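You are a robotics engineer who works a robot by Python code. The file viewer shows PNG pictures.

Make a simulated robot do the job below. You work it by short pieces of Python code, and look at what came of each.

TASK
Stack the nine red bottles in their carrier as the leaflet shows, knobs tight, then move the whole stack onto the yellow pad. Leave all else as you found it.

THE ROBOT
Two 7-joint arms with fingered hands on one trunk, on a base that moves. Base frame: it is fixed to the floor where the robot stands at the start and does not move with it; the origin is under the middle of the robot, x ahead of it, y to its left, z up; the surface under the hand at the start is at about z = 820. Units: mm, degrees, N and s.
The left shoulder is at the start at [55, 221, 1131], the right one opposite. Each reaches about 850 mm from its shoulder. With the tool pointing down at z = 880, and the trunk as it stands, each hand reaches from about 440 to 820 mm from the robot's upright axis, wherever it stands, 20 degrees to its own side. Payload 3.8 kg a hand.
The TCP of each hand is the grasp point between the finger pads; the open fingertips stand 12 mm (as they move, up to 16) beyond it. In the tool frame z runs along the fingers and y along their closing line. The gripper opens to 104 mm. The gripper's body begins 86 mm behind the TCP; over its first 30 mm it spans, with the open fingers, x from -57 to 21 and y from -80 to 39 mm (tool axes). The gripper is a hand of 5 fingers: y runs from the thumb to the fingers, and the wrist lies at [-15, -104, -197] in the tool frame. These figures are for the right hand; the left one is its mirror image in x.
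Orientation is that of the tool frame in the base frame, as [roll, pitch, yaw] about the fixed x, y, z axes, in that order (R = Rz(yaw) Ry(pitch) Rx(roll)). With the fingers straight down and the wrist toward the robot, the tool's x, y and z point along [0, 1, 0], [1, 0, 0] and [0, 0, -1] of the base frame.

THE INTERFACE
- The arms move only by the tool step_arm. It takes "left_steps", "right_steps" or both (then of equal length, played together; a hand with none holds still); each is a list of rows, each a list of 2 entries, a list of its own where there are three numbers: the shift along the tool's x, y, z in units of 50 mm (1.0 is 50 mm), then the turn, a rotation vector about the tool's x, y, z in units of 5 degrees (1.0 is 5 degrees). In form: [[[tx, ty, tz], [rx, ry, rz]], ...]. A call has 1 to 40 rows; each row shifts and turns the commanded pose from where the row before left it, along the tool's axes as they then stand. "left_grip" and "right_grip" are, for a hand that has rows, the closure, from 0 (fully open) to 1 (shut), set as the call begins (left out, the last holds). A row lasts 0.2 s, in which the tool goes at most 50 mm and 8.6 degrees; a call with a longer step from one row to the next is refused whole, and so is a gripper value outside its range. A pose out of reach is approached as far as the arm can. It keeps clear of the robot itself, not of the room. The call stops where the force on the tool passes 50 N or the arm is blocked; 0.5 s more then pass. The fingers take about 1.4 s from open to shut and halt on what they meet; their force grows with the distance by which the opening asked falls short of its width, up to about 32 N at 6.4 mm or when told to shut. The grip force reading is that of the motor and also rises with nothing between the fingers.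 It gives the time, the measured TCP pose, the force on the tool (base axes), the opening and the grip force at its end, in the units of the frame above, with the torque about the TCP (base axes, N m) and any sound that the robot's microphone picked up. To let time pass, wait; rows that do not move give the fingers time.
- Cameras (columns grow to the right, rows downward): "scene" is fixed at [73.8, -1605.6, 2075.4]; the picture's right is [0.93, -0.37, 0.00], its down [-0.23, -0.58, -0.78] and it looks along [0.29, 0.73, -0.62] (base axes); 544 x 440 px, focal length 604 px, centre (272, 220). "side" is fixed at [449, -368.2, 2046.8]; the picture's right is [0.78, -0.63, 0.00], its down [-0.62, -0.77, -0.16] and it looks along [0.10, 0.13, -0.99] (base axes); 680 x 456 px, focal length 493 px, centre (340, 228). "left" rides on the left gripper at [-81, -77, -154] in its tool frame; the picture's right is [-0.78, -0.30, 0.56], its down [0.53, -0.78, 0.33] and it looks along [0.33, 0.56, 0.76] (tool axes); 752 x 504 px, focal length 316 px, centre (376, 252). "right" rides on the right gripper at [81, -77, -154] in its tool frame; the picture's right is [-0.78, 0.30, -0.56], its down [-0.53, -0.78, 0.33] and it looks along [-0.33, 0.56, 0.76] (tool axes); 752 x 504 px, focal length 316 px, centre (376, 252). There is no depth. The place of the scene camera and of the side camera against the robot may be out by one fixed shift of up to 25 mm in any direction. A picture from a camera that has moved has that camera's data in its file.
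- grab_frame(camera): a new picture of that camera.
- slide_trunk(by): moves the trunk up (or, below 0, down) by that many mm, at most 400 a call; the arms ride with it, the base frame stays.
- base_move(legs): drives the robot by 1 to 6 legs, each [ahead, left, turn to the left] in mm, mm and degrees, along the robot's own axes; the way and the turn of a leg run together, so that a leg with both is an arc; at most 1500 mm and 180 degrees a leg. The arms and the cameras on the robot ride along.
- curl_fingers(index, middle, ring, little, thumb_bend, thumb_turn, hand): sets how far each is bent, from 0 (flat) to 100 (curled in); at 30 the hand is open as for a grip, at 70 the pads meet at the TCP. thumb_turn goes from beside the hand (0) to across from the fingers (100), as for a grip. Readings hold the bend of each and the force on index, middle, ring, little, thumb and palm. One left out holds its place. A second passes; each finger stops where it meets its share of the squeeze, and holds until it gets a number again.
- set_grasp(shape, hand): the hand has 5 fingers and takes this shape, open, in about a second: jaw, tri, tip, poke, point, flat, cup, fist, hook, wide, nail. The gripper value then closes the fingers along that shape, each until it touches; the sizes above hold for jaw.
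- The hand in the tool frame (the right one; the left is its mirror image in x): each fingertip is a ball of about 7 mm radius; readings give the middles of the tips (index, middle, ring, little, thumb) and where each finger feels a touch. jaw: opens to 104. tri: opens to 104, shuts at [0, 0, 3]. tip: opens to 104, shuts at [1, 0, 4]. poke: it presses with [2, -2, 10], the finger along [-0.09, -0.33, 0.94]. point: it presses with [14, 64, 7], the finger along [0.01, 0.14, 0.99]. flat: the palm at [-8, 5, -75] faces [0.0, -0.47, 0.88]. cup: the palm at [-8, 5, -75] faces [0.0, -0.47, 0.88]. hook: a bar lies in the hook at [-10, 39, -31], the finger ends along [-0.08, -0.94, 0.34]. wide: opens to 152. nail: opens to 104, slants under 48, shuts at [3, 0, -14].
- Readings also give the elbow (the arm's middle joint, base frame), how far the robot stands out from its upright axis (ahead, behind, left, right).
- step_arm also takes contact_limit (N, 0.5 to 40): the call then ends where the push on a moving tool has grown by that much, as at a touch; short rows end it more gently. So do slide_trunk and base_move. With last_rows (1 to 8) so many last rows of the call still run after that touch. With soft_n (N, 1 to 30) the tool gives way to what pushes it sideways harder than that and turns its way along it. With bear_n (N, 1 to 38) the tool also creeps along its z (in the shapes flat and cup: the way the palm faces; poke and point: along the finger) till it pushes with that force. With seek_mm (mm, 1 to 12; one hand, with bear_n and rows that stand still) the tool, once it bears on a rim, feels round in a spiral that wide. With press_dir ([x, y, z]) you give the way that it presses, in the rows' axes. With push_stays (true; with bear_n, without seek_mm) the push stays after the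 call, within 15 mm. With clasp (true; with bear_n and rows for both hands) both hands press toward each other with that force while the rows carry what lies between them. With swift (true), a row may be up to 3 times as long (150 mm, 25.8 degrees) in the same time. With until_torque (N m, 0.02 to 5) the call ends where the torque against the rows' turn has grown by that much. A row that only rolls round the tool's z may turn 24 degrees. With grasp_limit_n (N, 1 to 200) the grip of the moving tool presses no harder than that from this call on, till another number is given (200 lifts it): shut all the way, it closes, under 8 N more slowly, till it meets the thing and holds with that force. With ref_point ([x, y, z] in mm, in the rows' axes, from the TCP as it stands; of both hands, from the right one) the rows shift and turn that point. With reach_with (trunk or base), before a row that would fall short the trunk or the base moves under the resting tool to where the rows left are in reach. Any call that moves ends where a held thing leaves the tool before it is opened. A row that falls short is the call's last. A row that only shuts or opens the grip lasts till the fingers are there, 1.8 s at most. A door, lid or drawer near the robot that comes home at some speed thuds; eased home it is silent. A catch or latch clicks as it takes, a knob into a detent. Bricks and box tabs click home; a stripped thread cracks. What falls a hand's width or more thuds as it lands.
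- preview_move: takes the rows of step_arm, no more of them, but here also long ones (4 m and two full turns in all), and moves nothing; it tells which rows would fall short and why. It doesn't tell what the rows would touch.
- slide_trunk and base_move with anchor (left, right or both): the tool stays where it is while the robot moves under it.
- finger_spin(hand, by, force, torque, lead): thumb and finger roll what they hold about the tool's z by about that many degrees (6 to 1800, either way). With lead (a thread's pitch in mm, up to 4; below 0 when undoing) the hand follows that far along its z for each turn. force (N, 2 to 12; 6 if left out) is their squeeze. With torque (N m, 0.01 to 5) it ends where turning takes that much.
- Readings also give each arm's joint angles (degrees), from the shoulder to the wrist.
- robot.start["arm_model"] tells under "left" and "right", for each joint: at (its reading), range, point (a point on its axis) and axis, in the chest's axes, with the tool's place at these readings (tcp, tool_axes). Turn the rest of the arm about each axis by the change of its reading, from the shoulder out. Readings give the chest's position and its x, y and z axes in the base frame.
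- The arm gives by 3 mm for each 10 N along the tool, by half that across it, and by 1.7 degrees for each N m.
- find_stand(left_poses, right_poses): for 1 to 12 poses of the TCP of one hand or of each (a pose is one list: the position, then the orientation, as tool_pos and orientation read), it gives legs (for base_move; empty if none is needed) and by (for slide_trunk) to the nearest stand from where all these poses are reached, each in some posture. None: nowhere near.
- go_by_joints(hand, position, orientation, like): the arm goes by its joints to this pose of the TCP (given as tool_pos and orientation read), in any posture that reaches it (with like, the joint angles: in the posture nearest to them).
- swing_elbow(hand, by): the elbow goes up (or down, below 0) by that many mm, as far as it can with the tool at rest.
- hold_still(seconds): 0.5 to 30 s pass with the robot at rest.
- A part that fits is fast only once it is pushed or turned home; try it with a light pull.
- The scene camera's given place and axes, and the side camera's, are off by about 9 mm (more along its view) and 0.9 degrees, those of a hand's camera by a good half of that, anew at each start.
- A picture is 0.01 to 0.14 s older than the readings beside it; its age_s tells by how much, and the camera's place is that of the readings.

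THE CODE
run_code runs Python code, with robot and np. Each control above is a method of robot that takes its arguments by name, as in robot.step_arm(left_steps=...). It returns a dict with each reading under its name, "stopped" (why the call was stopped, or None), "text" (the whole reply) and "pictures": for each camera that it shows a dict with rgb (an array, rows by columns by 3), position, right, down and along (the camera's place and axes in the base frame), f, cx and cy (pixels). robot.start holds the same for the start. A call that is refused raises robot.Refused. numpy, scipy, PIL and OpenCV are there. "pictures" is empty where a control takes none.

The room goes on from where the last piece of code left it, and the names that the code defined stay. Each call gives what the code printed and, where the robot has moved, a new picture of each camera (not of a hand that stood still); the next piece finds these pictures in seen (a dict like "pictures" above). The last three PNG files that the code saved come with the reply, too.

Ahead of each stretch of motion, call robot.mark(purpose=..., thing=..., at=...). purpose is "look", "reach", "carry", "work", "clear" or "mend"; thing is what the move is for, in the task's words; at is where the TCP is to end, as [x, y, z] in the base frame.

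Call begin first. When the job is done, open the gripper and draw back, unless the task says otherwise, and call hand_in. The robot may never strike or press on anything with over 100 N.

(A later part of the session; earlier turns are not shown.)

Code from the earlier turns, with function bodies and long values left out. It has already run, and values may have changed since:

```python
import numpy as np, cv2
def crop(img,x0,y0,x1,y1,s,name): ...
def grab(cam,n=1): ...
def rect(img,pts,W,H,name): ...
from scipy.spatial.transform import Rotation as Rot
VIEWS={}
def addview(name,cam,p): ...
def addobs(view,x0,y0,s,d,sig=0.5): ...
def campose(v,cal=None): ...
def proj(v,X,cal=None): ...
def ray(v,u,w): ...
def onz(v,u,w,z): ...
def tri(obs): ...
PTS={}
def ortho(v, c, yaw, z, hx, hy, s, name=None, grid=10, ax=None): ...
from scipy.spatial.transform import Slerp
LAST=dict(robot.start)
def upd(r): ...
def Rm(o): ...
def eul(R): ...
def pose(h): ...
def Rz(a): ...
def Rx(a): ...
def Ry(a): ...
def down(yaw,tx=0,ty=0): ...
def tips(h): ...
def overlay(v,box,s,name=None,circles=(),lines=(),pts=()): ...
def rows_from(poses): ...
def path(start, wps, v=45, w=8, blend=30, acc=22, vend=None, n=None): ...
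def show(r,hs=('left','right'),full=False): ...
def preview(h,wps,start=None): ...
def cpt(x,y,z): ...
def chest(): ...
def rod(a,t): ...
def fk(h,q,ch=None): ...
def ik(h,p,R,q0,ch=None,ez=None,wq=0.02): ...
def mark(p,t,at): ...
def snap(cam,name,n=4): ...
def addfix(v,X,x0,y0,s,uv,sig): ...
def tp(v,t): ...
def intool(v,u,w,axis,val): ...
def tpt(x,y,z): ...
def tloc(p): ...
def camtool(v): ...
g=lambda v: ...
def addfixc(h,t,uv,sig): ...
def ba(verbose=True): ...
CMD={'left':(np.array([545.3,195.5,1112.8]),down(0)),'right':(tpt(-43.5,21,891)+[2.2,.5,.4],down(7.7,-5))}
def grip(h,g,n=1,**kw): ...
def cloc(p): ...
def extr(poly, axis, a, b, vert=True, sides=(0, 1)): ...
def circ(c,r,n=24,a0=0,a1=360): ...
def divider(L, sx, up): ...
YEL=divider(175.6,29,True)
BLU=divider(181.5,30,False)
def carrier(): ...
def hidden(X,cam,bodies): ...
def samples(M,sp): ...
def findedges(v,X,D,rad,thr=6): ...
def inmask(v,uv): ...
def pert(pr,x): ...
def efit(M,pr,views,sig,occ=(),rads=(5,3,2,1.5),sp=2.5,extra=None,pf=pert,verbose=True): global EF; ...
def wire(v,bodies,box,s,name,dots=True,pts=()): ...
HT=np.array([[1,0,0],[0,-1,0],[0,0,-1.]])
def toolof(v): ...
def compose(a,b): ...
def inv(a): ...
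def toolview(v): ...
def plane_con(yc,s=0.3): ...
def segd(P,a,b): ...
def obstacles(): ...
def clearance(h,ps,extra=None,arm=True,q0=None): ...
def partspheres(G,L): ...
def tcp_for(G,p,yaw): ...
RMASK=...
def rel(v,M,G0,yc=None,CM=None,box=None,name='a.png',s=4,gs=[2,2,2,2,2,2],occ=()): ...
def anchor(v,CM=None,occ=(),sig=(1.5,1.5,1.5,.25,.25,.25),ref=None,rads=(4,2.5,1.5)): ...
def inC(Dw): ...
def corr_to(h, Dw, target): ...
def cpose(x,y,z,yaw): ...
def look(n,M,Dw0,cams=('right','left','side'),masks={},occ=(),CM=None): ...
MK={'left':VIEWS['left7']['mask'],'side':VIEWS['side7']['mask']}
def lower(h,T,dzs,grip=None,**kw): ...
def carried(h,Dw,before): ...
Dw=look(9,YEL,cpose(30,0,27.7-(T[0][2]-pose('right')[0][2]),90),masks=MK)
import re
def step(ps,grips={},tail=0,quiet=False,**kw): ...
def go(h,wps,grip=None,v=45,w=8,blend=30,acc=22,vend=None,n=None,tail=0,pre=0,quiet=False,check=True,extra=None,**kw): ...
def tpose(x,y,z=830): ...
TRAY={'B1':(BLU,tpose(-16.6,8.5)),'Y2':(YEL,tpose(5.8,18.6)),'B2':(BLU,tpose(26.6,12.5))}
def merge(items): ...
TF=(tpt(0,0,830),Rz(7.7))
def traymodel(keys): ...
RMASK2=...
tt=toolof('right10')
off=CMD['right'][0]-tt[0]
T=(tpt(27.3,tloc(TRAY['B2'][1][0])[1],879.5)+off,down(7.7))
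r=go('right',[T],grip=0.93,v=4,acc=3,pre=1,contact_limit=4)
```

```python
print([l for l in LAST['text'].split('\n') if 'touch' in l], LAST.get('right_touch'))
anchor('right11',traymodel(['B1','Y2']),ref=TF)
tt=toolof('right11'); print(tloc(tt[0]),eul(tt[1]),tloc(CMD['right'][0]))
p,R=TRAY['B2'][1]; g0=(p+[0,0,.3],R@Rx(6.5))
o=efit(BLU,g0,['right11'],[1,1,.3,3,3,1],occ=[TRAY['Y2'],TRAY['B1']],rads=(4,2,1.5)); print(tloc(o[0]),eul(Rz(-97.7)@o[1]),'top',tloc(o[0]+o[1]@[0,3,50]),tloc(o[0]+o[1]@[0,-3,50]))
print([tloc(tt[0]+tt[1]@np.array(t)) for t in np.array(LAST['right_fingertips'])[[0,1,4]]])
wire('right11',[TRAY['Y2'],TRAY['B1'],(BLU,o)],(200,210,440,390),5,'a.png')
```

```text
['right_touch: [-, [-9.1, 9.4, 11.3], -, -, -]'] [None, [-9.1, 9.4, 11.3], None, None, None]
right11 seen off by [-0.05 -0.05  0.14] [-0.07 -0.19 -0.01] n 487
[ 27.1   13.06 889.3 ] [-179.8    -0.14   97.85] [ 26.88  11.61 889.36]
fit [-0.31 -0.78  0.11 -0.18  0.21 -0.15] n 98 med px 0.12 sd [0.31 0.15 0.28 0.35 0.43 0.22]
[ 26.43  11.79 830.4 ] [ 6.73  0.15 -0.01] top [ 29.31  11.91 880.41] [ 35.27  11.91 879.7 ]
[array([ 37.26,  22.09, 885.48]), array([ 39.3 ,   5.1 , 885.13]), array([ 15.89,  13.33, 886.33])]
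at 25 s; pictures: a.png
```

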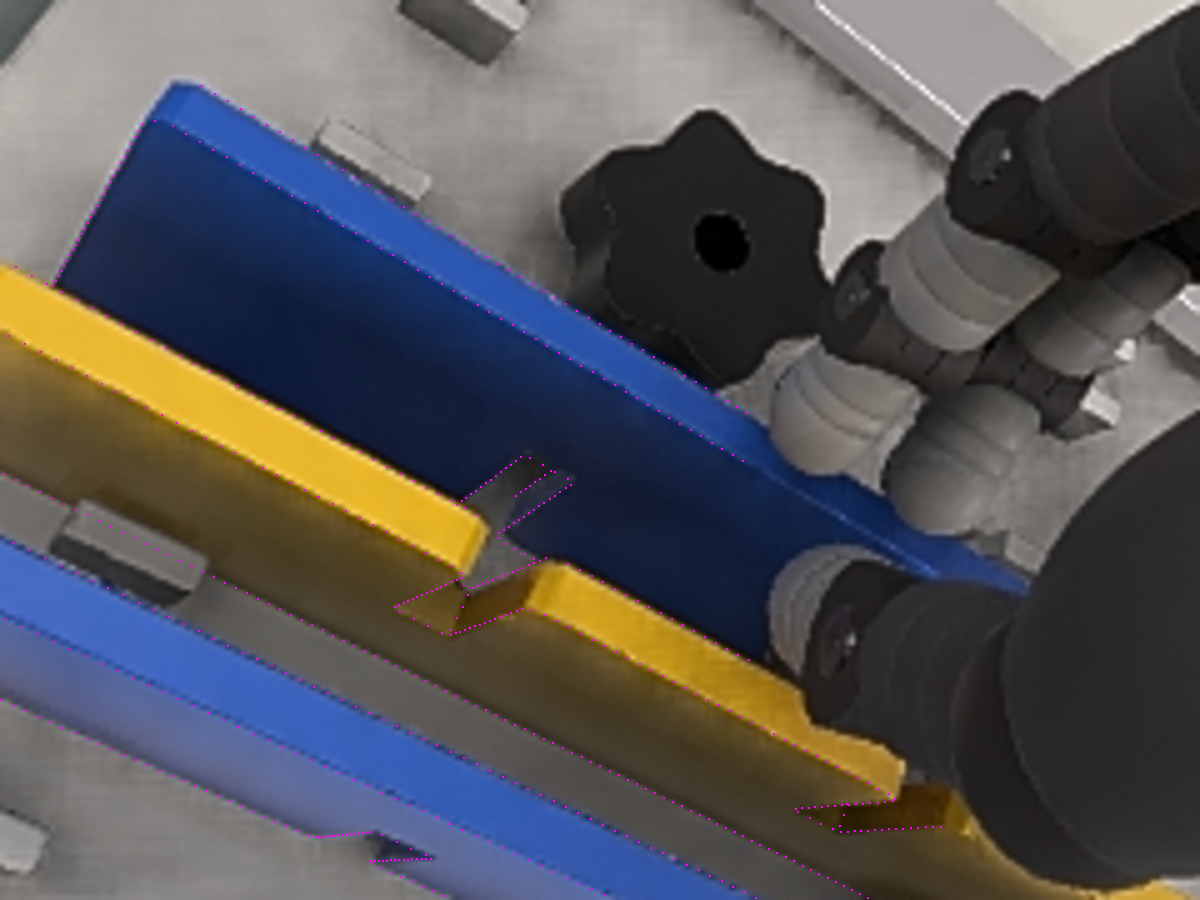

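```python
EX=Rz(7.7)@np.array([1.,0,0])
mark('mend','far blue divider',CMD['right'][0]-EX*5)
r=go('right',[CMD['right'][0]-EX*5],v=2,acc=1.5)
print(r['right_touch'])
def traylook(n,keys,fit,g0=None,sig=[1,1,.3,3,3,1],box=(200,210,440,390),s=4):
    v=snap('right',f'right{n}'); VIEWS[v]['mask']=[RMASK2]; anchor(v,traymodel(keys),ref=TF,occ=[TRAY[k] for k in fit])
    tt=toolof(v); print('tool',tloc(tt[0]),eul(tt[1]),'cmd',tloc(CMD['right'][0])); out={}
    for k in fit:
        o=efit(TRAY[k][0],g0 or TRAY[k][1],[v],sig,occ=[TRAY[j] for j in TRAY if j!=k],rads=(6,4,2,1.5)); out[k]=(TRAY[k][0],o)
        print(k,tloc(o[0]),eul(Rz(-97.7)@o[1]),'top',tloc(o[0]+o[1]@[0,3,50]),tloc(o[0]+o[1]@[0,-3,50]))
    print([tloc(tt[0]+tt[1]@np.array(t)) for t in np.array(LAST['right_fingertips'])[[0,1,4]]])
    if box: wire(v,[TRAY[k] for k in keys]+list(out.values()),box,s,'a.png')
    return tt,out
tt,out=traylook(12,['B1','Y2'],['B2'])
```

```text
clear {}
t 26.1 stopped: None
right [484.2, -293.3, 889.9] [179.9, 0.0, 97.7] F [0.1, 0.1, 2.3] T [-0.07, -0.08, 0.02] gap 5.7 ff [0.1, 2.8, 0.0, 0.0, 0.1, 0.0] err [-1.9  1.3  0.5] rows 4 q [  63   83  -60  124 -119   56 -141]
[None, [-11.8, 7.7, 11.6], None, None, None]
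right12 seen off by [-1.23 -0.14  0.14] [ 0.07 -0.31 -0.04] n 371
tool [ 21.63  13.14 889.52] [-179.85    0.09   97.85] cmd [ 21.88  11.61 889.36]
fit [-0.75 -0.77 -0.15 -0.15 -0.2  -0.26] n 84 med px 0.23 sd [0.27 0.19 0.29 0.39 0.33 0.24]
B2 [ 26.    11.85 829.84] [-0.19  0.18 -0.12] top [ 22.83  12.01 879.83] [ 28.83  12.   879.85]
[array([ 31.79,  22.16, 885.68]), array([ 33.04,   3.97, 886.  ]), array([  9.52,  12.11, 886.25])]
at 26 s; pictures: scene, right, side, a.png
```

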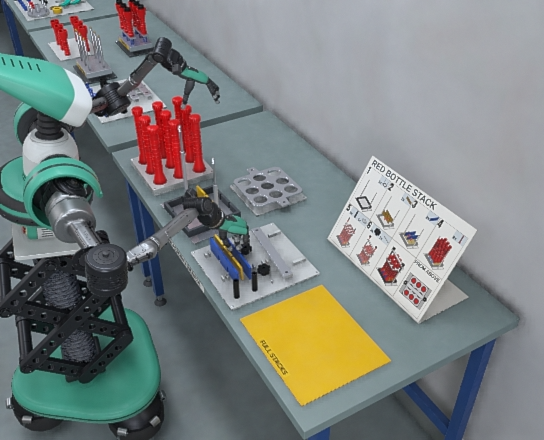

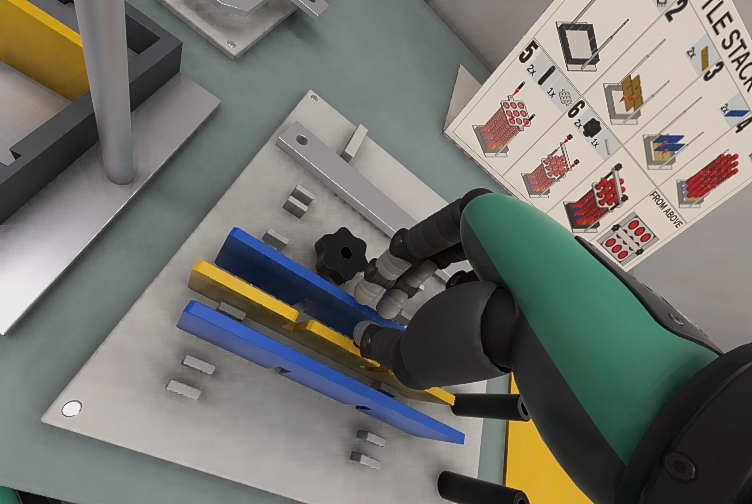

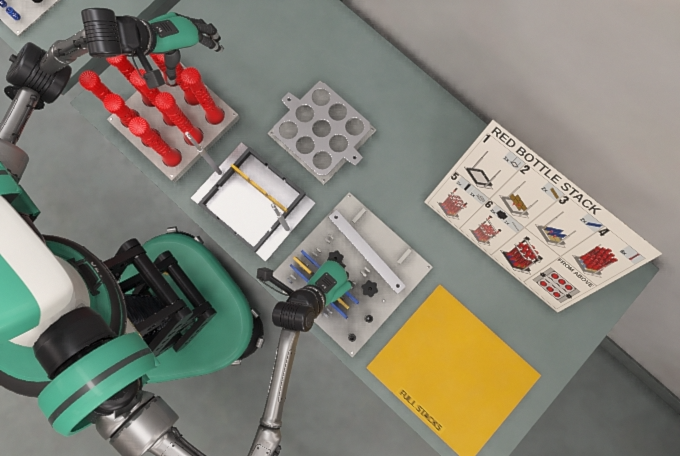

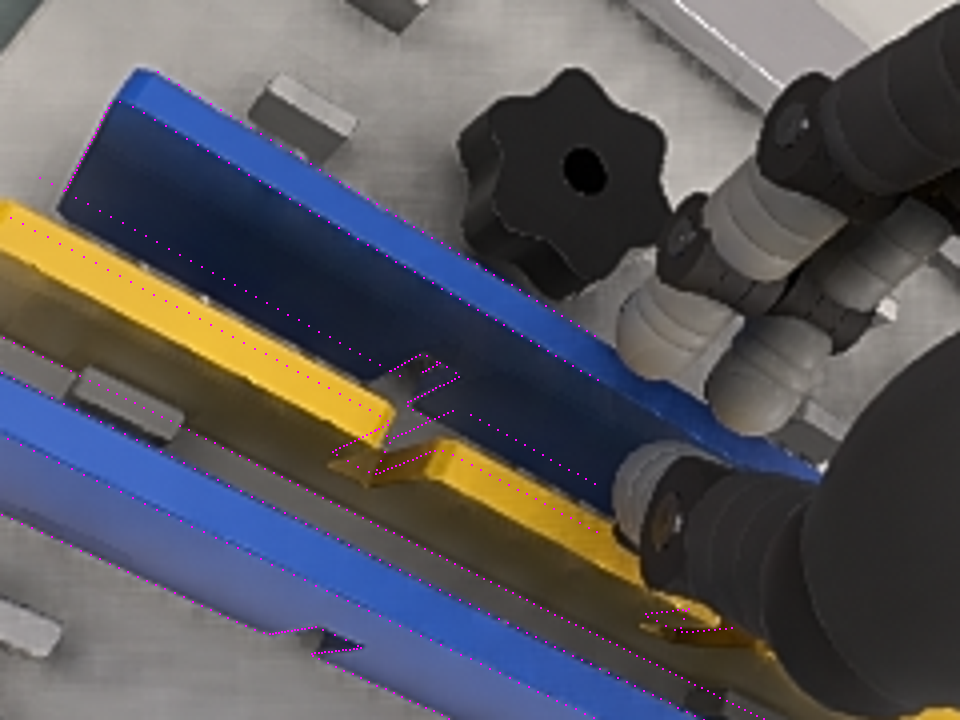

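```python
TRAY['B2']=(BLU,(tpt(26.4,12,830),TRAY['B2'][1][1]))
off=CMD['right'][0]-tt[0]; R=CMD['right'][1]
ps=[CMD['right']]+[(tpt(x,12.5,z)+off,R) for x,z in[(21.8,892),(22.5,894),(25,894.5),(26.7,893),(26.8,890.5),(26.8,888),(26.8,885.5),(26.8,883),(26.8,881),(26.8,879.5)]]
r=step({'right':ps},tail=1,contact_limit=6); print(r.get('right_touch'))
tt,out=traylook(13,['B1'],['B2','Y2'])
```

```text
t 28.6 stopped: None
right [491.6, -293.4, 877.5] [-180.0, -0.1, 97.7] F [0.6, -0.4, -0.6] T [-0.04, 0.05, 0.0] gap 5.8 ff [0.0, 0.1, 0.1, 0.0, 0.0, 0.0] err [ 0.3  1.1 -1.8] rows 10 q [  62   82  -61  122 -121   55 -141]
None
right13 seen off by [-0.65 -0.39  0.81] [-0.15 -0.26  0.04] n 280
tool [ 26.94  12.81 878.23] [-179.84   -0.24   97.87] cmd [ 27.06  10.97 879.34]
fit [-0.25 -0.24 -0.01 -0.05  0.15 -0.14] n 87 med px 0.25 sd [0.27 0.17 0.29 0.36 0.34 0.24]
B2 [ 26.12  11.8  829.99] [0.15 0.03 0.  ] top [ 23.25  11.82 880.  ] [ 29.25  11.82 879.98]
fit [ 0.1   0.67  0.38 -1.03  1.12 -0.26] n 126 med px 0.15 sd [0.09 0.17 0.28 0.36 0.1  0.11]
Y2 [  5.94  19.47 830.39] [ 1.25  0.86 -0.2 ] top [  4.04  20.22 880.44] [ 10.04  20.2  880.31]
[array([ 37.1 ,  21.85, 874.44]), array([ 38.36,   3.66, 874.66]), array([ 14.83,  11.78, 874.96])]
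at 29 s; pictures: scene, right, side, a.png
```

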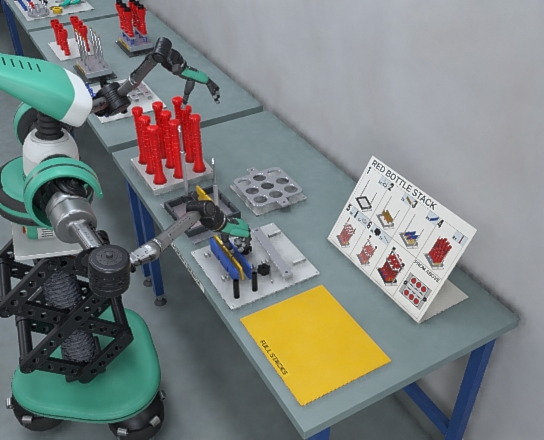

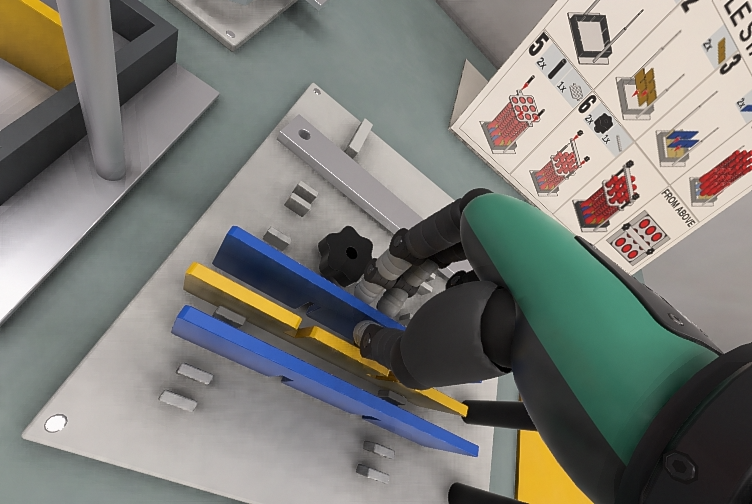

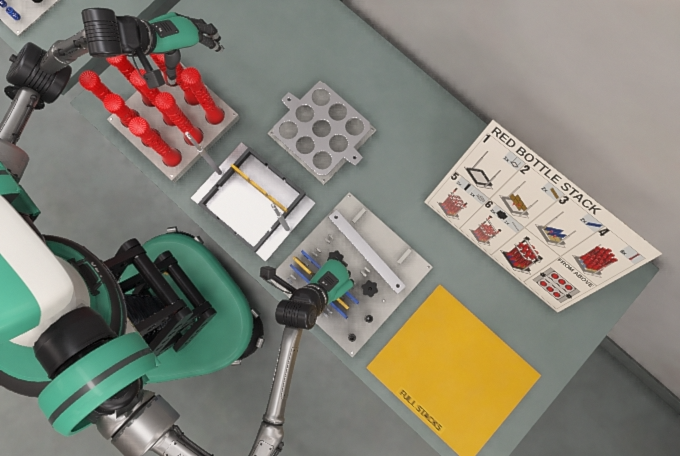

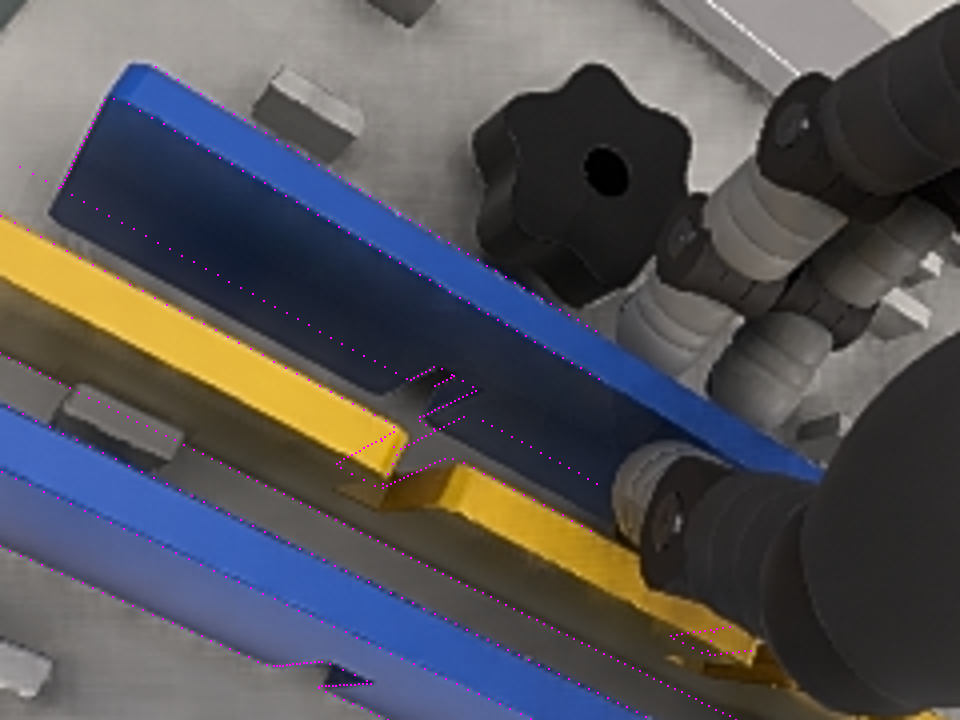

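```python
r=grip('right',1.0); print(r['right_touch'])
off=CMD['right'][0]-tt[0]; R=CMD['right'][1]; z0=tt[0][2]
mark('carry','far blue divider, to the free clips',tpt(-39.3,15,z0))
ps=[CMD['right']]+[(tpt(26.9,12.8,z0+z)+off,R) for z in(2,5,10,20)]
ps+=path(ps[-1],[tpt(26.9,12.8,z0+62)+off,tpt(-39,15,z0+62)+off,tpt(-39,15,z0+20)+off],v=22,blend=8,acc=14)[1:]
print([tloc(p[0]-off).round(0)[[0,2]] for p in ps])
r=step({'right':ps},tail=1); print(r['right_touch'])
snap('right','right14'); VIEWS['right14']['mask']=[RMASK]; snap('side','side14')
GB=efit(BLU,(np.array([-1,0,48.5]),HT),[toolview('right14')],[3,3,3,4,2,2],extra=plane_con(0.8)); print(GB[0],eul(GB[1]@HT))
wire('right14',[(BLU,compose(toolof('right14'),GB)),TRAY['Y2'],TRAY['B1']],(160,160,520,420),4,'a.png',pts=list(PTS.values()))
```

```text
t 29.7 stopped: None
right [492.0, -293.5, 877.4] [-180.0, -0.1, 97.7] F [1.0, 0.0, 0.0] T [0.01, -0.08, -0.08] gap 0.3 ff [17.8, 15.5, 0.0, 0.0, 32.7, 0.0] err [ 0.7  1.  -1.9] rows 1 q [  62   82  -61  122 -121   55 -141]
[[9.2, 2.4, 3.8], [-9.2, 3.4, 4.0], None, None, [-1.2, -3.1, 2.9]]
[array([ 27., 878.]), array([ 27., 880.]), array([ 27., 883.]), array([ 27., 888.]), array([ 27., 898.]), array([ 27., 908.]), array([ 27., 930.]), array([ 16., 940.]), array([ -6., 940.]), array([-28., 940.]), array([-39., 930.]), array([-39., 908.]), array([-39., 898.])]
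t 32.7 stopped: None
right [425.8, -301.8, 899.3] [-179.9, -0.1, 97.7] F [-0.2, -0.3, -1.2] T [0.03, 0.01, 0.0] gap 0.3 ff [16.5, 15.5, 0.0, 0.1, 31.9, 0.0] err [ 0.1 -0.6 -0. ] rows 12 q [  61   97  -60  135 -117   51 -138]
[[10.2, 2.1, 3.6], [-9.9, 4.2, 3.3], None, None, [0.3, -3.4, 3.2]]
fit [ 0.95 -2.21  1.18  3.2   0.63 -0.94] n 68 med px 0.25 sd [0.14 0.23 0.62 0.33 0.31 0.14]
[-0.05 -2.21 49.68] [ 3.2   0.65 -0.92]
at 33 s; pictures: scene, right, side, a.png
```

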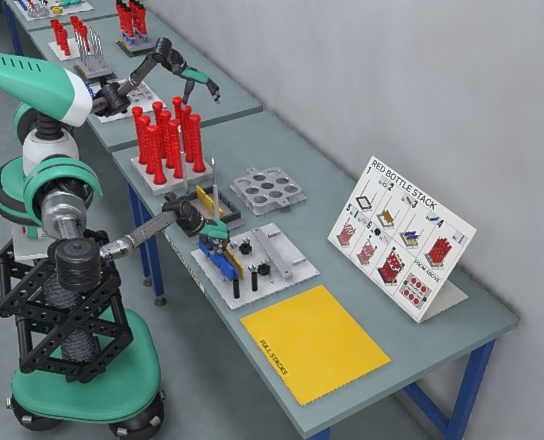

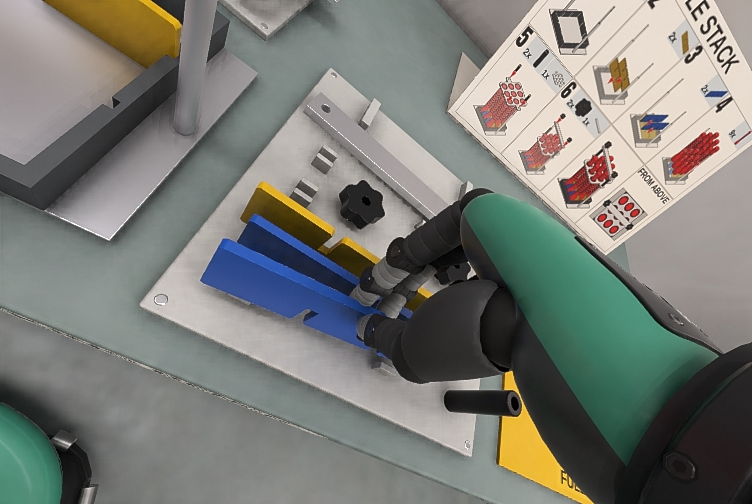

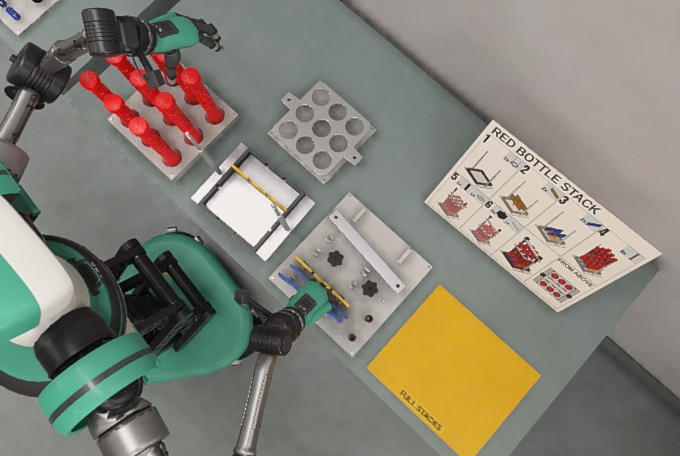

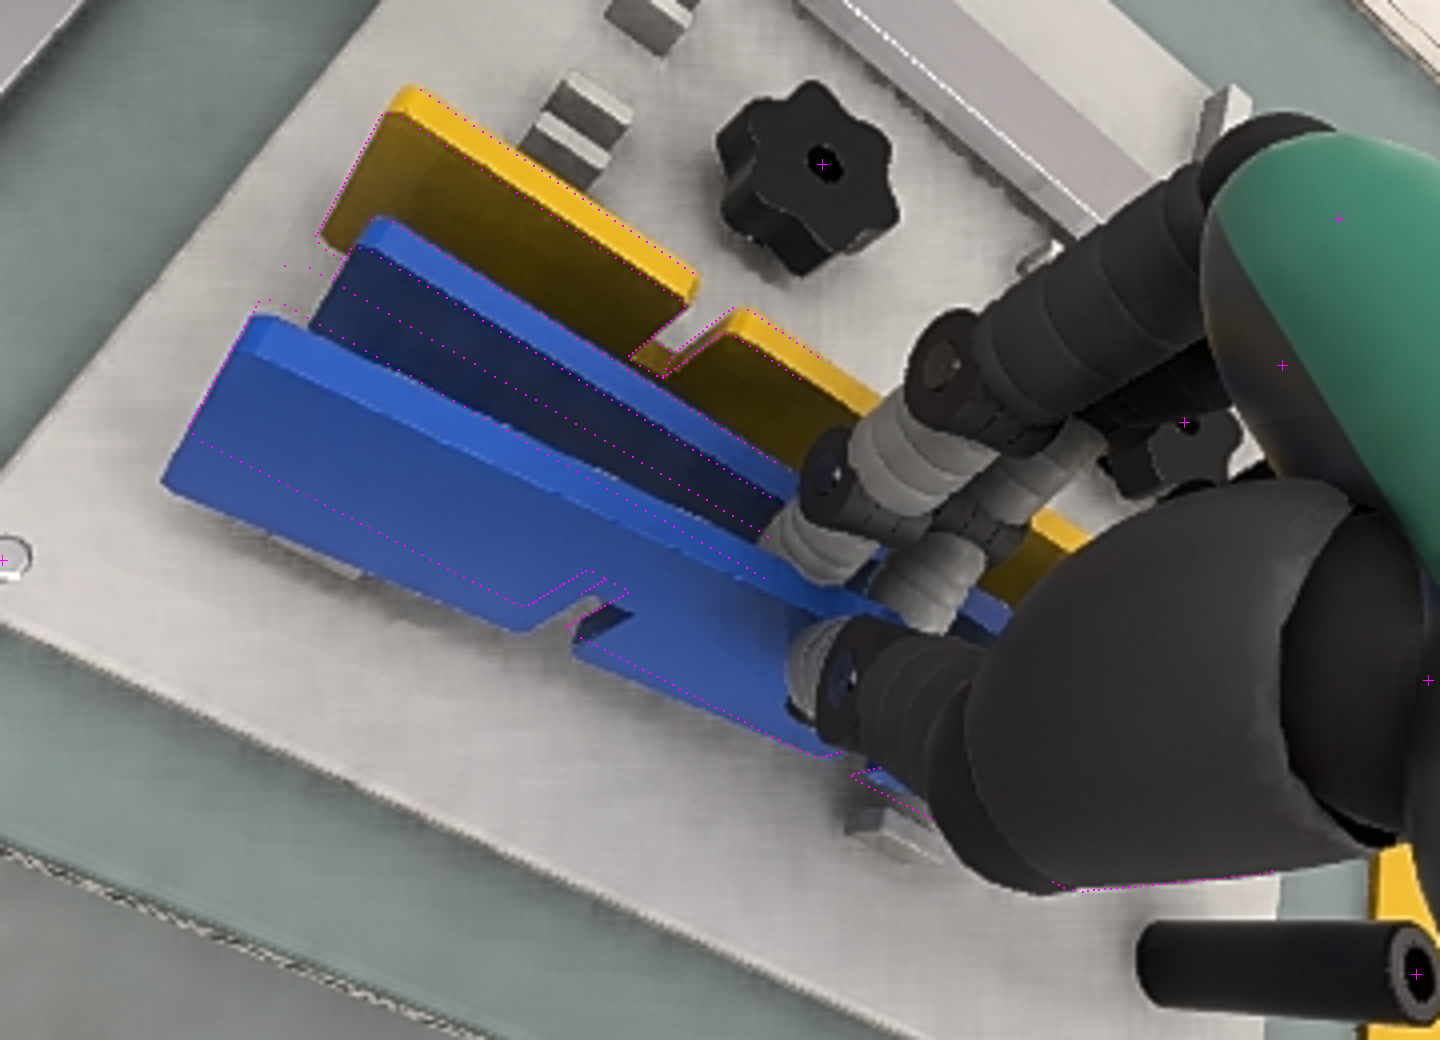

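```python
def fitG(v,M,yc=0.5,z=48.5,yaws=(-8,-6,-4,-2,0,2,4),R0=np.eye(3),p0=None):
    best=None
    for a in yaws:
        g0=(R0@np.array([-1,0,z]) if p0 is None else np.array(p0,float),R0@Rz(a)@HT)
        g=efit(M,g0,[toolview(v)],[3,3,3,4,3,3],extra=plane_con(yc),verbose=False)
        sc=sum(int((np.abs(((proj(vv,g[0]+samples(M,2.5)[0][i]@g[1].T)-e)*n).sum(1))<.6).sum()) for vv,i,e,n in EF)
        if best is None or sc>best[0]: best=(sc,g)
    print('G',best[0],best[1][0],eul(R0.T@best[1][1]@HT)); return best[1]
GB=fitG('right14',BLU,0.0)
anchor('right14',traymodel(['B1','Y2']),ref=TF,occ=[(BLU,compose(toolof('right14'),GB))])
Dw=compose(toolof('right14'),GB); print(tloc(Dw[0]),eul(Rz(-97.7)@Dw[1]),[tloc(Dw[0]+Dw[1]@[x,0,0]) for x in(90,-90)])
wire('right14',[(BLU,Dw),TRAY['Y2'],TRAY['B1']],(160,160,520,420),3,'a.png')
wire('side14',[(BLU,Dw),TRAY['Y2'],TRAY['B1']],(265,235,385,345),7,'b.png')
ortho('right10',tpt(-35,18,0),7.7,842,22,80,8,'c.png',grid=5)
```

```text
G 137 [-0.84 -4.31 47.83] [ 4.35  0.24 -5.38]
right14 seen off by [-0.14 -0.42  0.99] [-0.06  0.1  -0.1 ] n 175
[-43.21  12.8  850.8 ] [ 4.27 -0.26  5.53] [array([-51.89, 102.38, 851.22]), array([-34.53, -76.78, 850.39])]
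at 33 s; pictures: a.png, b.png, c.png
```

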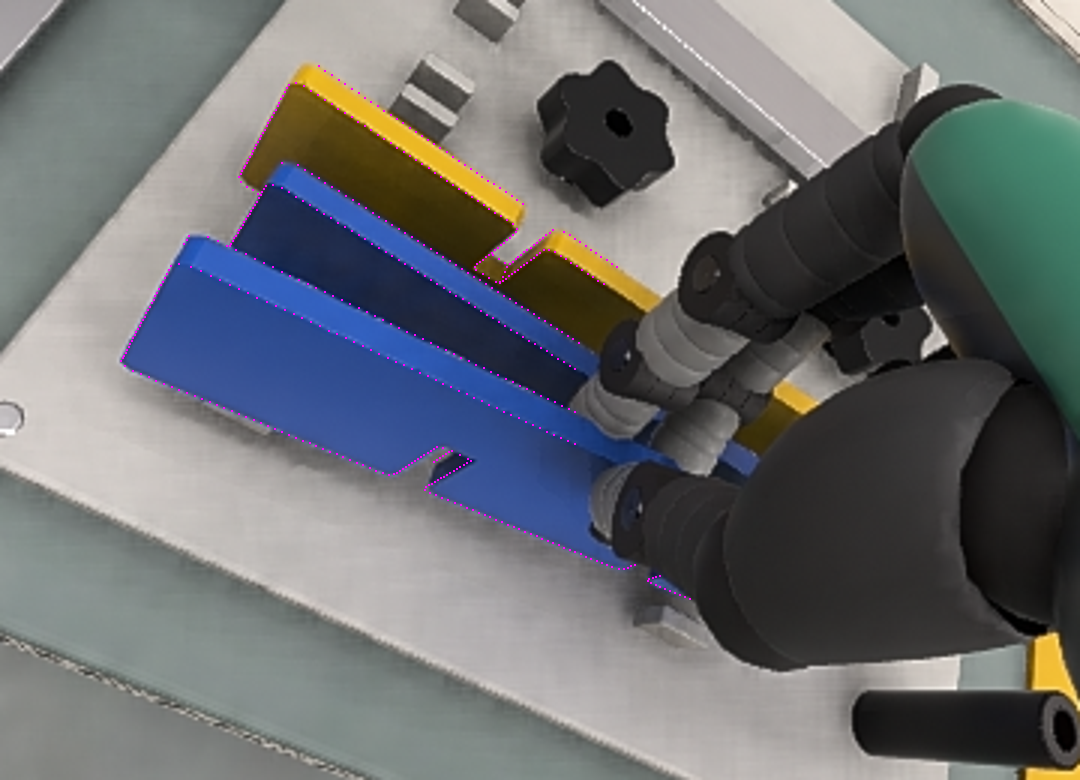

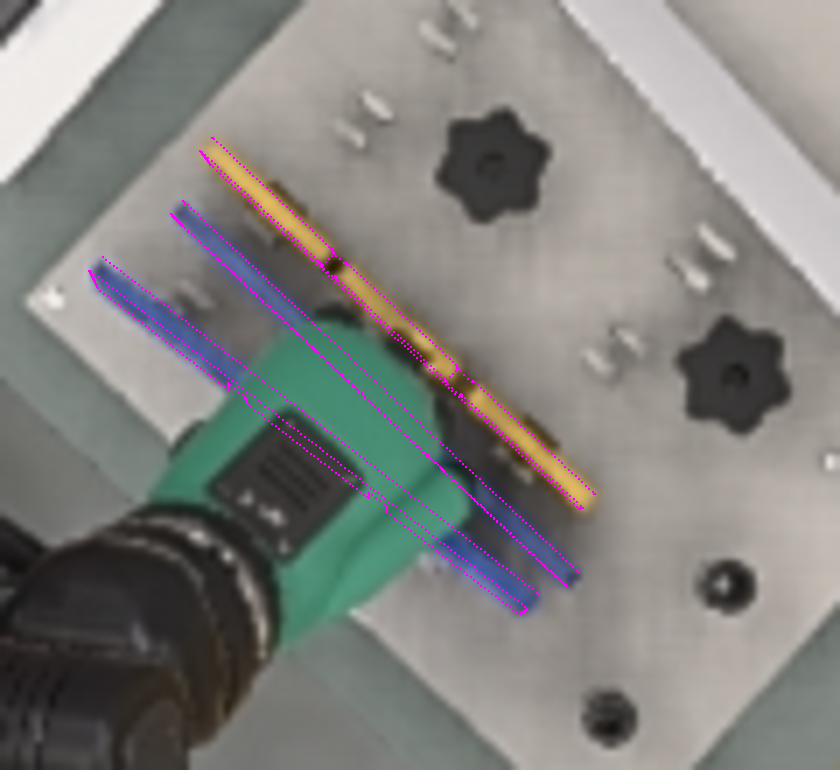

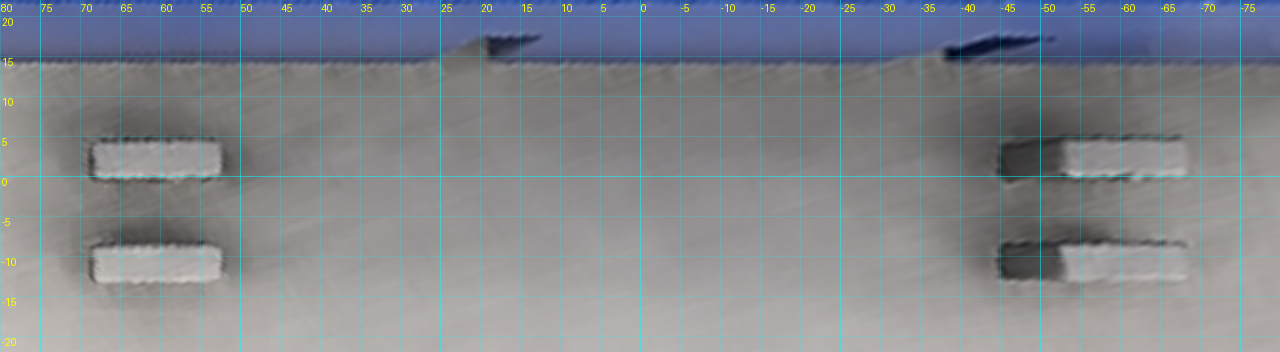

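```python
tgt=(tpt(-38.9,15,846),Rz(97.7)@Rx(-4))
T=corr_to('right',Dw,tgt); print(tloc(T[0]),eul(T[1]))
r=go('right',[T],v=6,w=4,acc=4,tail=1)
snap('right','right15'); VIEWS['right15']['mask']=[RMASK]
GB=efit(BLU,GB,[toolview('right15')],[1]*6,extra=plane_con(0),rads=(2,1.5))
anchor('right15',traymodel(['B1','Y2']),ref=TF,occ=[(BLU,compose(toolof('right15'),GB))])
Dw=compose(toolof('right15'),GB); print(tloc(Dw[0]),eul(Rz(-97.7)@Dw[1]),[tloc(Dw[0]+Dw[1]@[x,0,0]) for x in(60,-60)])
```

```text
[-41.59  15.17 894.66] [171.75  -0.53  92.19]
clear {}
t 33.7 stopped: None
right [422.6, -297.7, 894.4] [172.0, -0.7, 92.3] F [-0.1, 0.1, -0.9] T [0.02, -0.01, -0.02] gap 0.3 ff [16.4, 15.5, 0.0, 0.0, 32.1, 0.0] err [-0.2  1.8 -0.3] rows 4 q [  59  102  -65  142 -136   45 -118]
fit [ 0.14 -0.23  0.16  0.52  0.24 -0.19] n 152 med px 0.25 sd [0.14 0.12 0.39 0.15 0.26 0.14]
right15 seen off by [-0.16 -0.1  -0.01] [0.11 0.07 0.07] n 183
[-38.49  16.84 845.88] [-3.43 -0.3   0.22] [array([-38.72,  76.84, 846.19]), array([-38.26, -43.15, 845.57])]
at 34 s; pictures: scene, right, side
```

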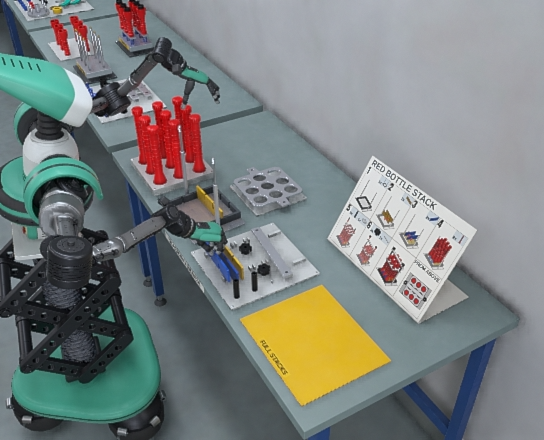

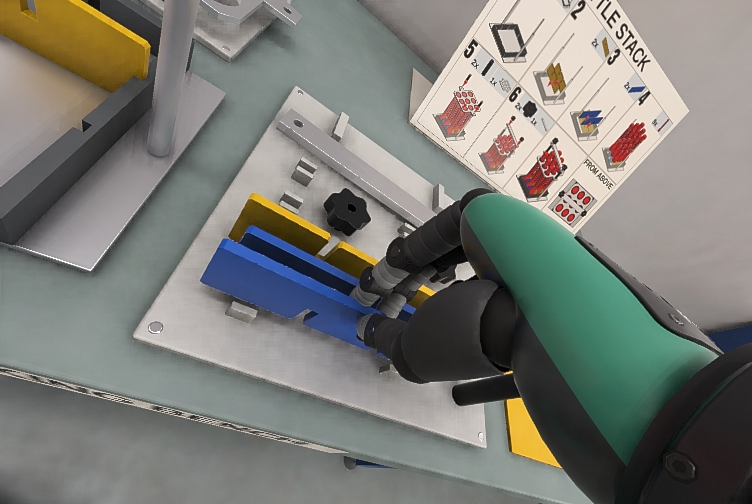

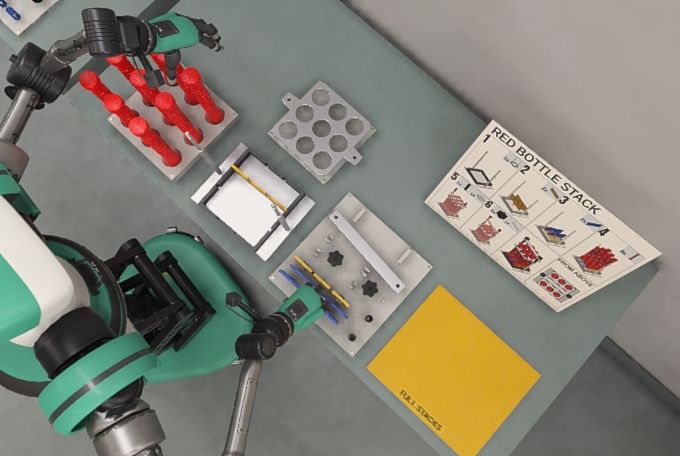

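```python
T=(CMD['right'][0]-EX*0.7,CMD['right'][1])
r=lower('right',T,[1,3,5,8,11,13.5,15,15.9],contact_limit=3); print(r['right_touch'])
snap('right','right16'); VIEWS['right16']['mask']=[RMASK]
anchor('right16',traymodel(['Y2']),ref=TF,occ=[(BLU,compose(toolof('right16'),GB)),TRAY['B1']])
Dw=compose(toolof('right16'),GB); print(tloc(Dw[0]),eul(Rz(-97.7)@Dw[1]),tloc(toolof('right16')[0]))
wire('right16',[(BLU,Dw),TRAY['Y2'],TRAY['B1']],(190,170,450,400),4,'a.png')
```

```text
t 35.8 stopped: None
right [422.3, -298.6, 878.1] [172.0, -0.6, 92.4] F [0.5, 0.2, -0.3] T [-0.01, -0.04, 0.09] gap 0.3 ff [17.1, 15.8, 0.1, 0.0, 32.3, 0.0] err [ 0.2  1.  -0.7] rows 8 q [  58  101  -67  141 -141   44 -116]
[[8.7, 2.1, 4.0], [-8.9, 3.4, 3.3], None, None, [0.2, -3.2, 2.9]]
right16 seen off by [-1.12  0.05  0.08] [-0.01 -0.07 -0.05] n 97
[-38.72  15.4  829.9 ] [-3.27 -0.26  0.39] [-40.95  15.87 878.06]
at 36 s; pictures: scene, right, side, a.png
```

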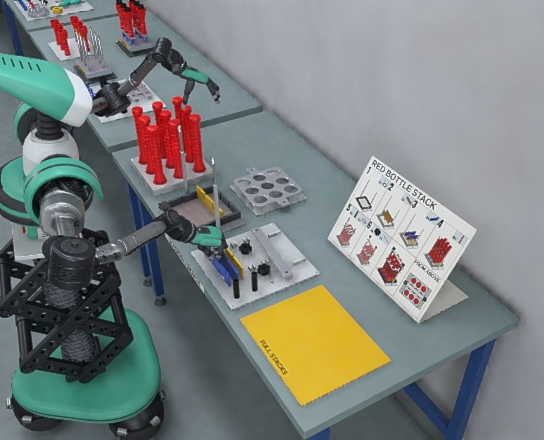

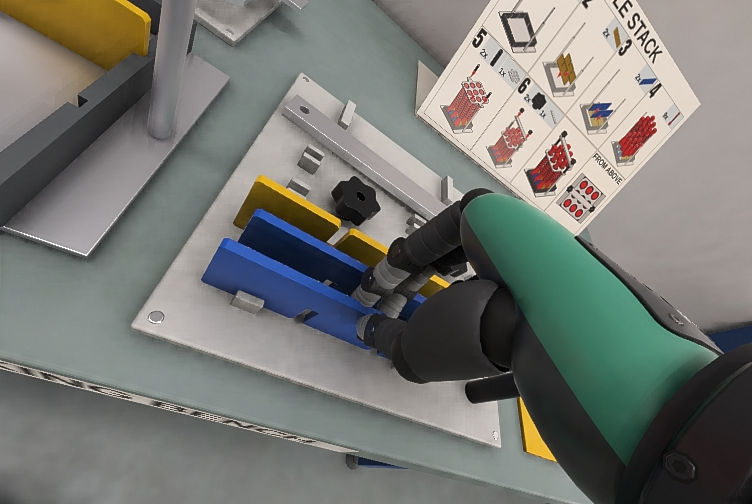

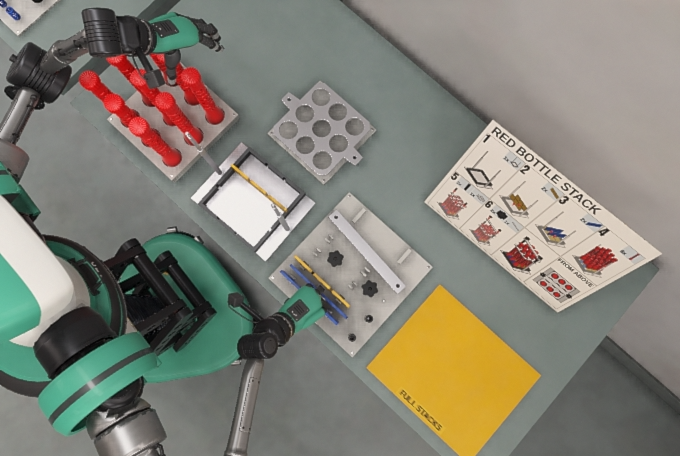

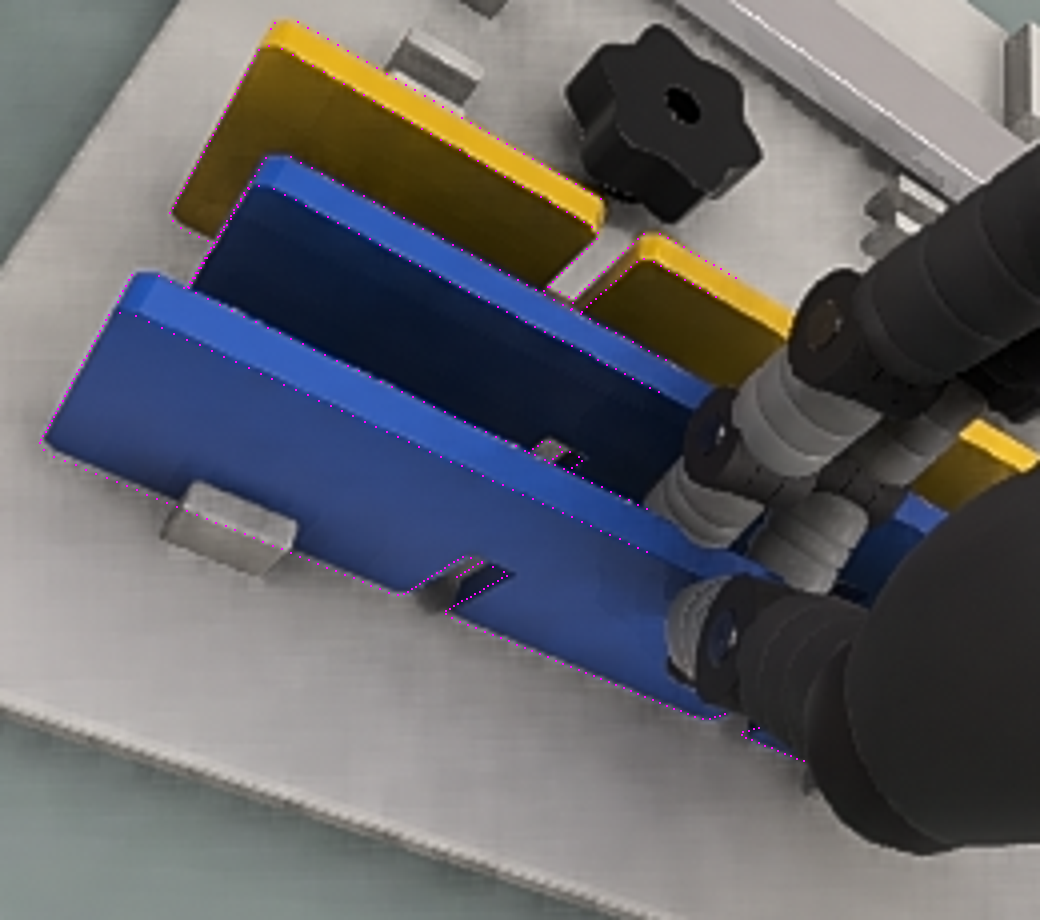

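```python
p0,R=CMD['right']; tt=toolof('right16'); off=p0-tt[0]; print(off)
mark('clear','blue divider',p0+[0,0,22])
ps=[CMD['right']]+[(p0-EX*x+[0,0,z],R) for x,z in[(1,0),(2.5,0.3),(3.5,2),(3.5,6),(3,13),(2,22)]]
r=step({'right':ps},{'right':0.93})
TRAY['B2']=(BLU,tpose(-39,15.4))
mark('reach','second yellow divider',tpt(9,19,879))
r=go('right',[(tpt(-10,18,901),down(6,-2)),(tpt(7,19,894),down(7.7,2))],v=20,acc=12,blend=10,tail=1); print(r['right_fingertips'])
tt,out=traylook(17,['B1'],['B2','Y2'],box=(150,190,480,460),s=3)
```

```text
[-1.23 -0.87  0.7 ]
t 37.5 stopped: None
right [419.3, -297.8, 901.2] [172.0, -0.6, 92.3] F [-0.1, -0.2, -0.7] T [0.01, 0.0, -0.02] gap 8.6 ff [0.0, 0.1, 0.0, 0.0, 0.1, 0.0] err [-0.8  2.1  0.4] rows 6 q [  59  103  -64  142 -135   45 -119]
clear {}
t 38.8 stopped: None
right [470.0, -288.7, 893.5] [-178.1, 0.1, 97.8] F [-0.5, -0.2, 0.3] T [-0.02, -0.02, -0.01] gap 9.0 ff [0.0, 0.1, 0.0, 0.1, 0.0, 0.2] err [-0.4  0.5 -0.5] rows 4 q [  61   84  -57  126 -118   59 -140]
[[9.8, 11.2, 4.5], [-9.0, 11.6, 4.3], [-25.3, -7.7, -54.9], [-37.3, -8.2, -61.6], [0.3, -12.1, 2.9]]
right17 seen off by [ 1.3  -0.97  1.22] [-0.08 -0.23 -0.09] n 254
tool [  6.4   19.95 893.06] [-177.89    0.14   97.97] cmd [  7.  19. 894.]
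fit [-3.02  1.04  0.25  1.16  2.38  0.35] n 181 med px 0.14 sd [0.06 0.17 0.3  0.32 0.08 0.05]
B2 [-41.85  16.84 830.25] [ 2.2  -1.48  0.32] top [-42.92  15.54 880.31] [-36.92  15.58 880.08]
fit [ 0.3   0.1   0.02  0.07 -0.3   0.08] n 135 med px 0.16 sd [0.11 0.15 0.26 0.25 0.13 0.14]
Y2 [  6.06  18.88 830.03] [-0.3  -0.04  0.13] top [  2.81  18.84 880.02] [  8.81  18.85 880.05]
[array([ 17.38,  29.79, 888.13]), array([ 17.88,  10.99, 888.36]), array([ -5.8 ,  20.19, 890.61])]
at 39 s; pictures: scene, right, side, a.png
```

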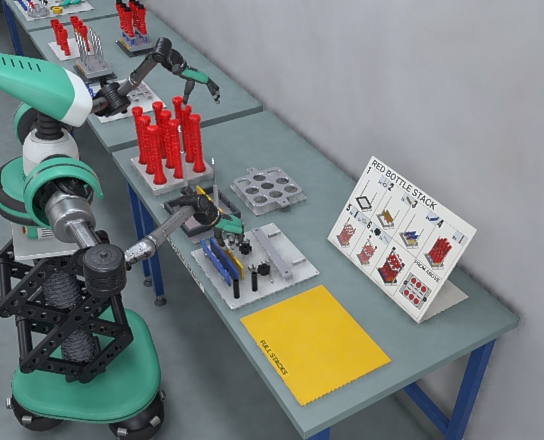

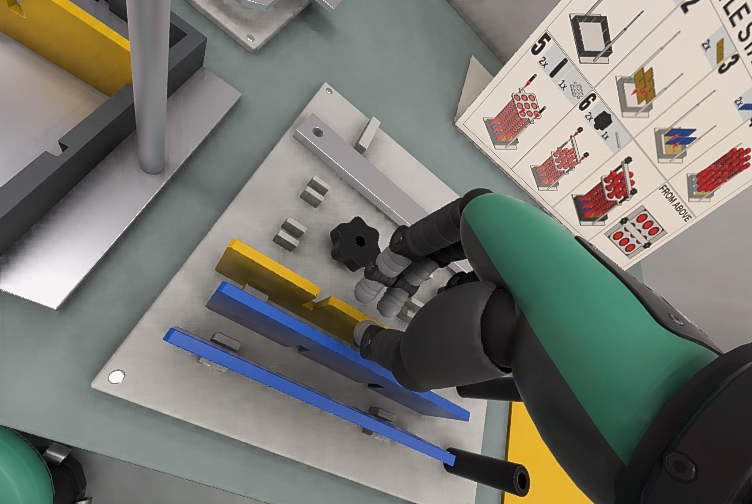

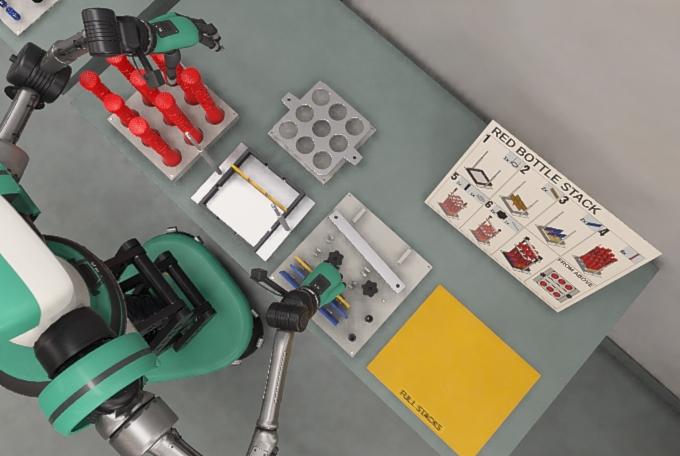

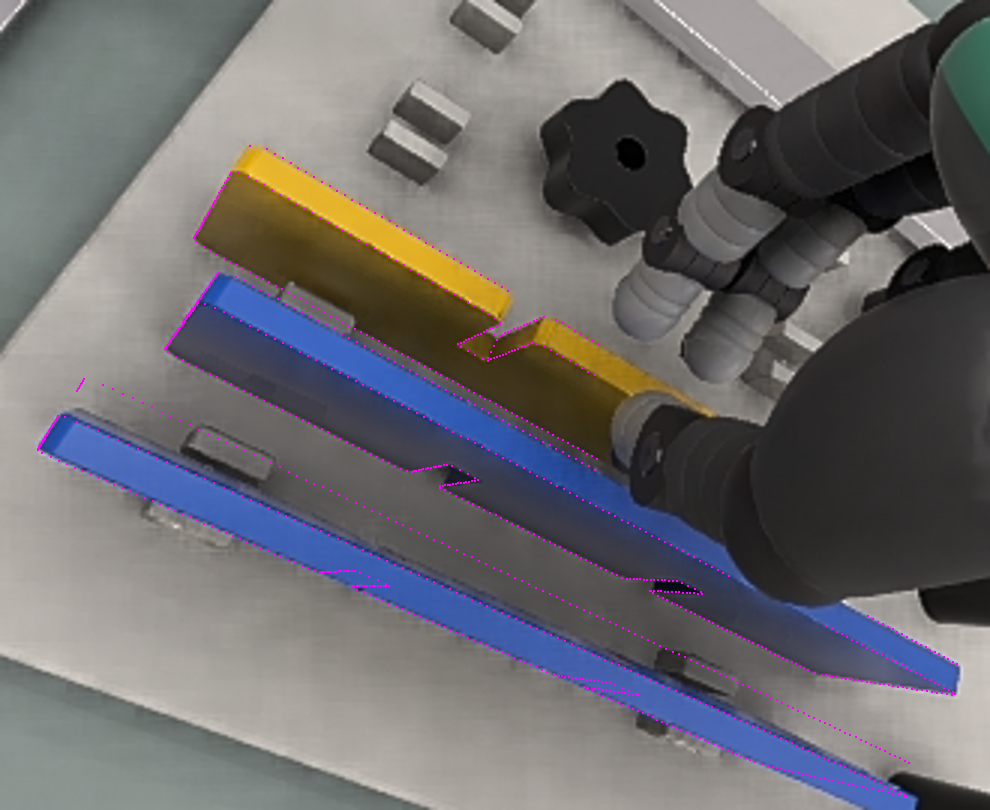

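```python
off=CMD['right'][0]-tt[0]; R=CMD['right'][1]
mark('reach','second yellow divider',tpt(9.3,19,879))
ps=[CMD['right']]+[(tpt(x,19.5,z)+off,R) for x,z in[(7,891),(7.3,888),(7.5,885),(8.2,882.5),(9,880.5),(9.4,879)]]
r=step({'right':ps},tail=1,contact_limit=5); print(r.get('right_touch'))
v=snap('right','right18'); VIEWS[v]['mask']=[RMASK2]
wire(v,[TRAY['Y2'],TRAY['B1']],(150,190,480,460),3,'a.png',pts=list(PTS.values())); print(tloc(toolof(v)[0]))
```

```text
t 40.3 stopped: None
right [472.8, -289.7, 878.1] [-178.2, 0.0, 97.7] F [-0.2, 0.1, 0.1] T [0.01, 0.01, 0.01] gap 9.0 ff [0.0, 0.0, 0.0, 0.0, 0.1, 0.0] err [-0.6 -0.4 -1.8] rows 6 q [  59   84  -58  125 -120   58 -140]
None
[  8.95  18.98 878.59]
at 40 s; pictures: scene, right, side, a.png
```

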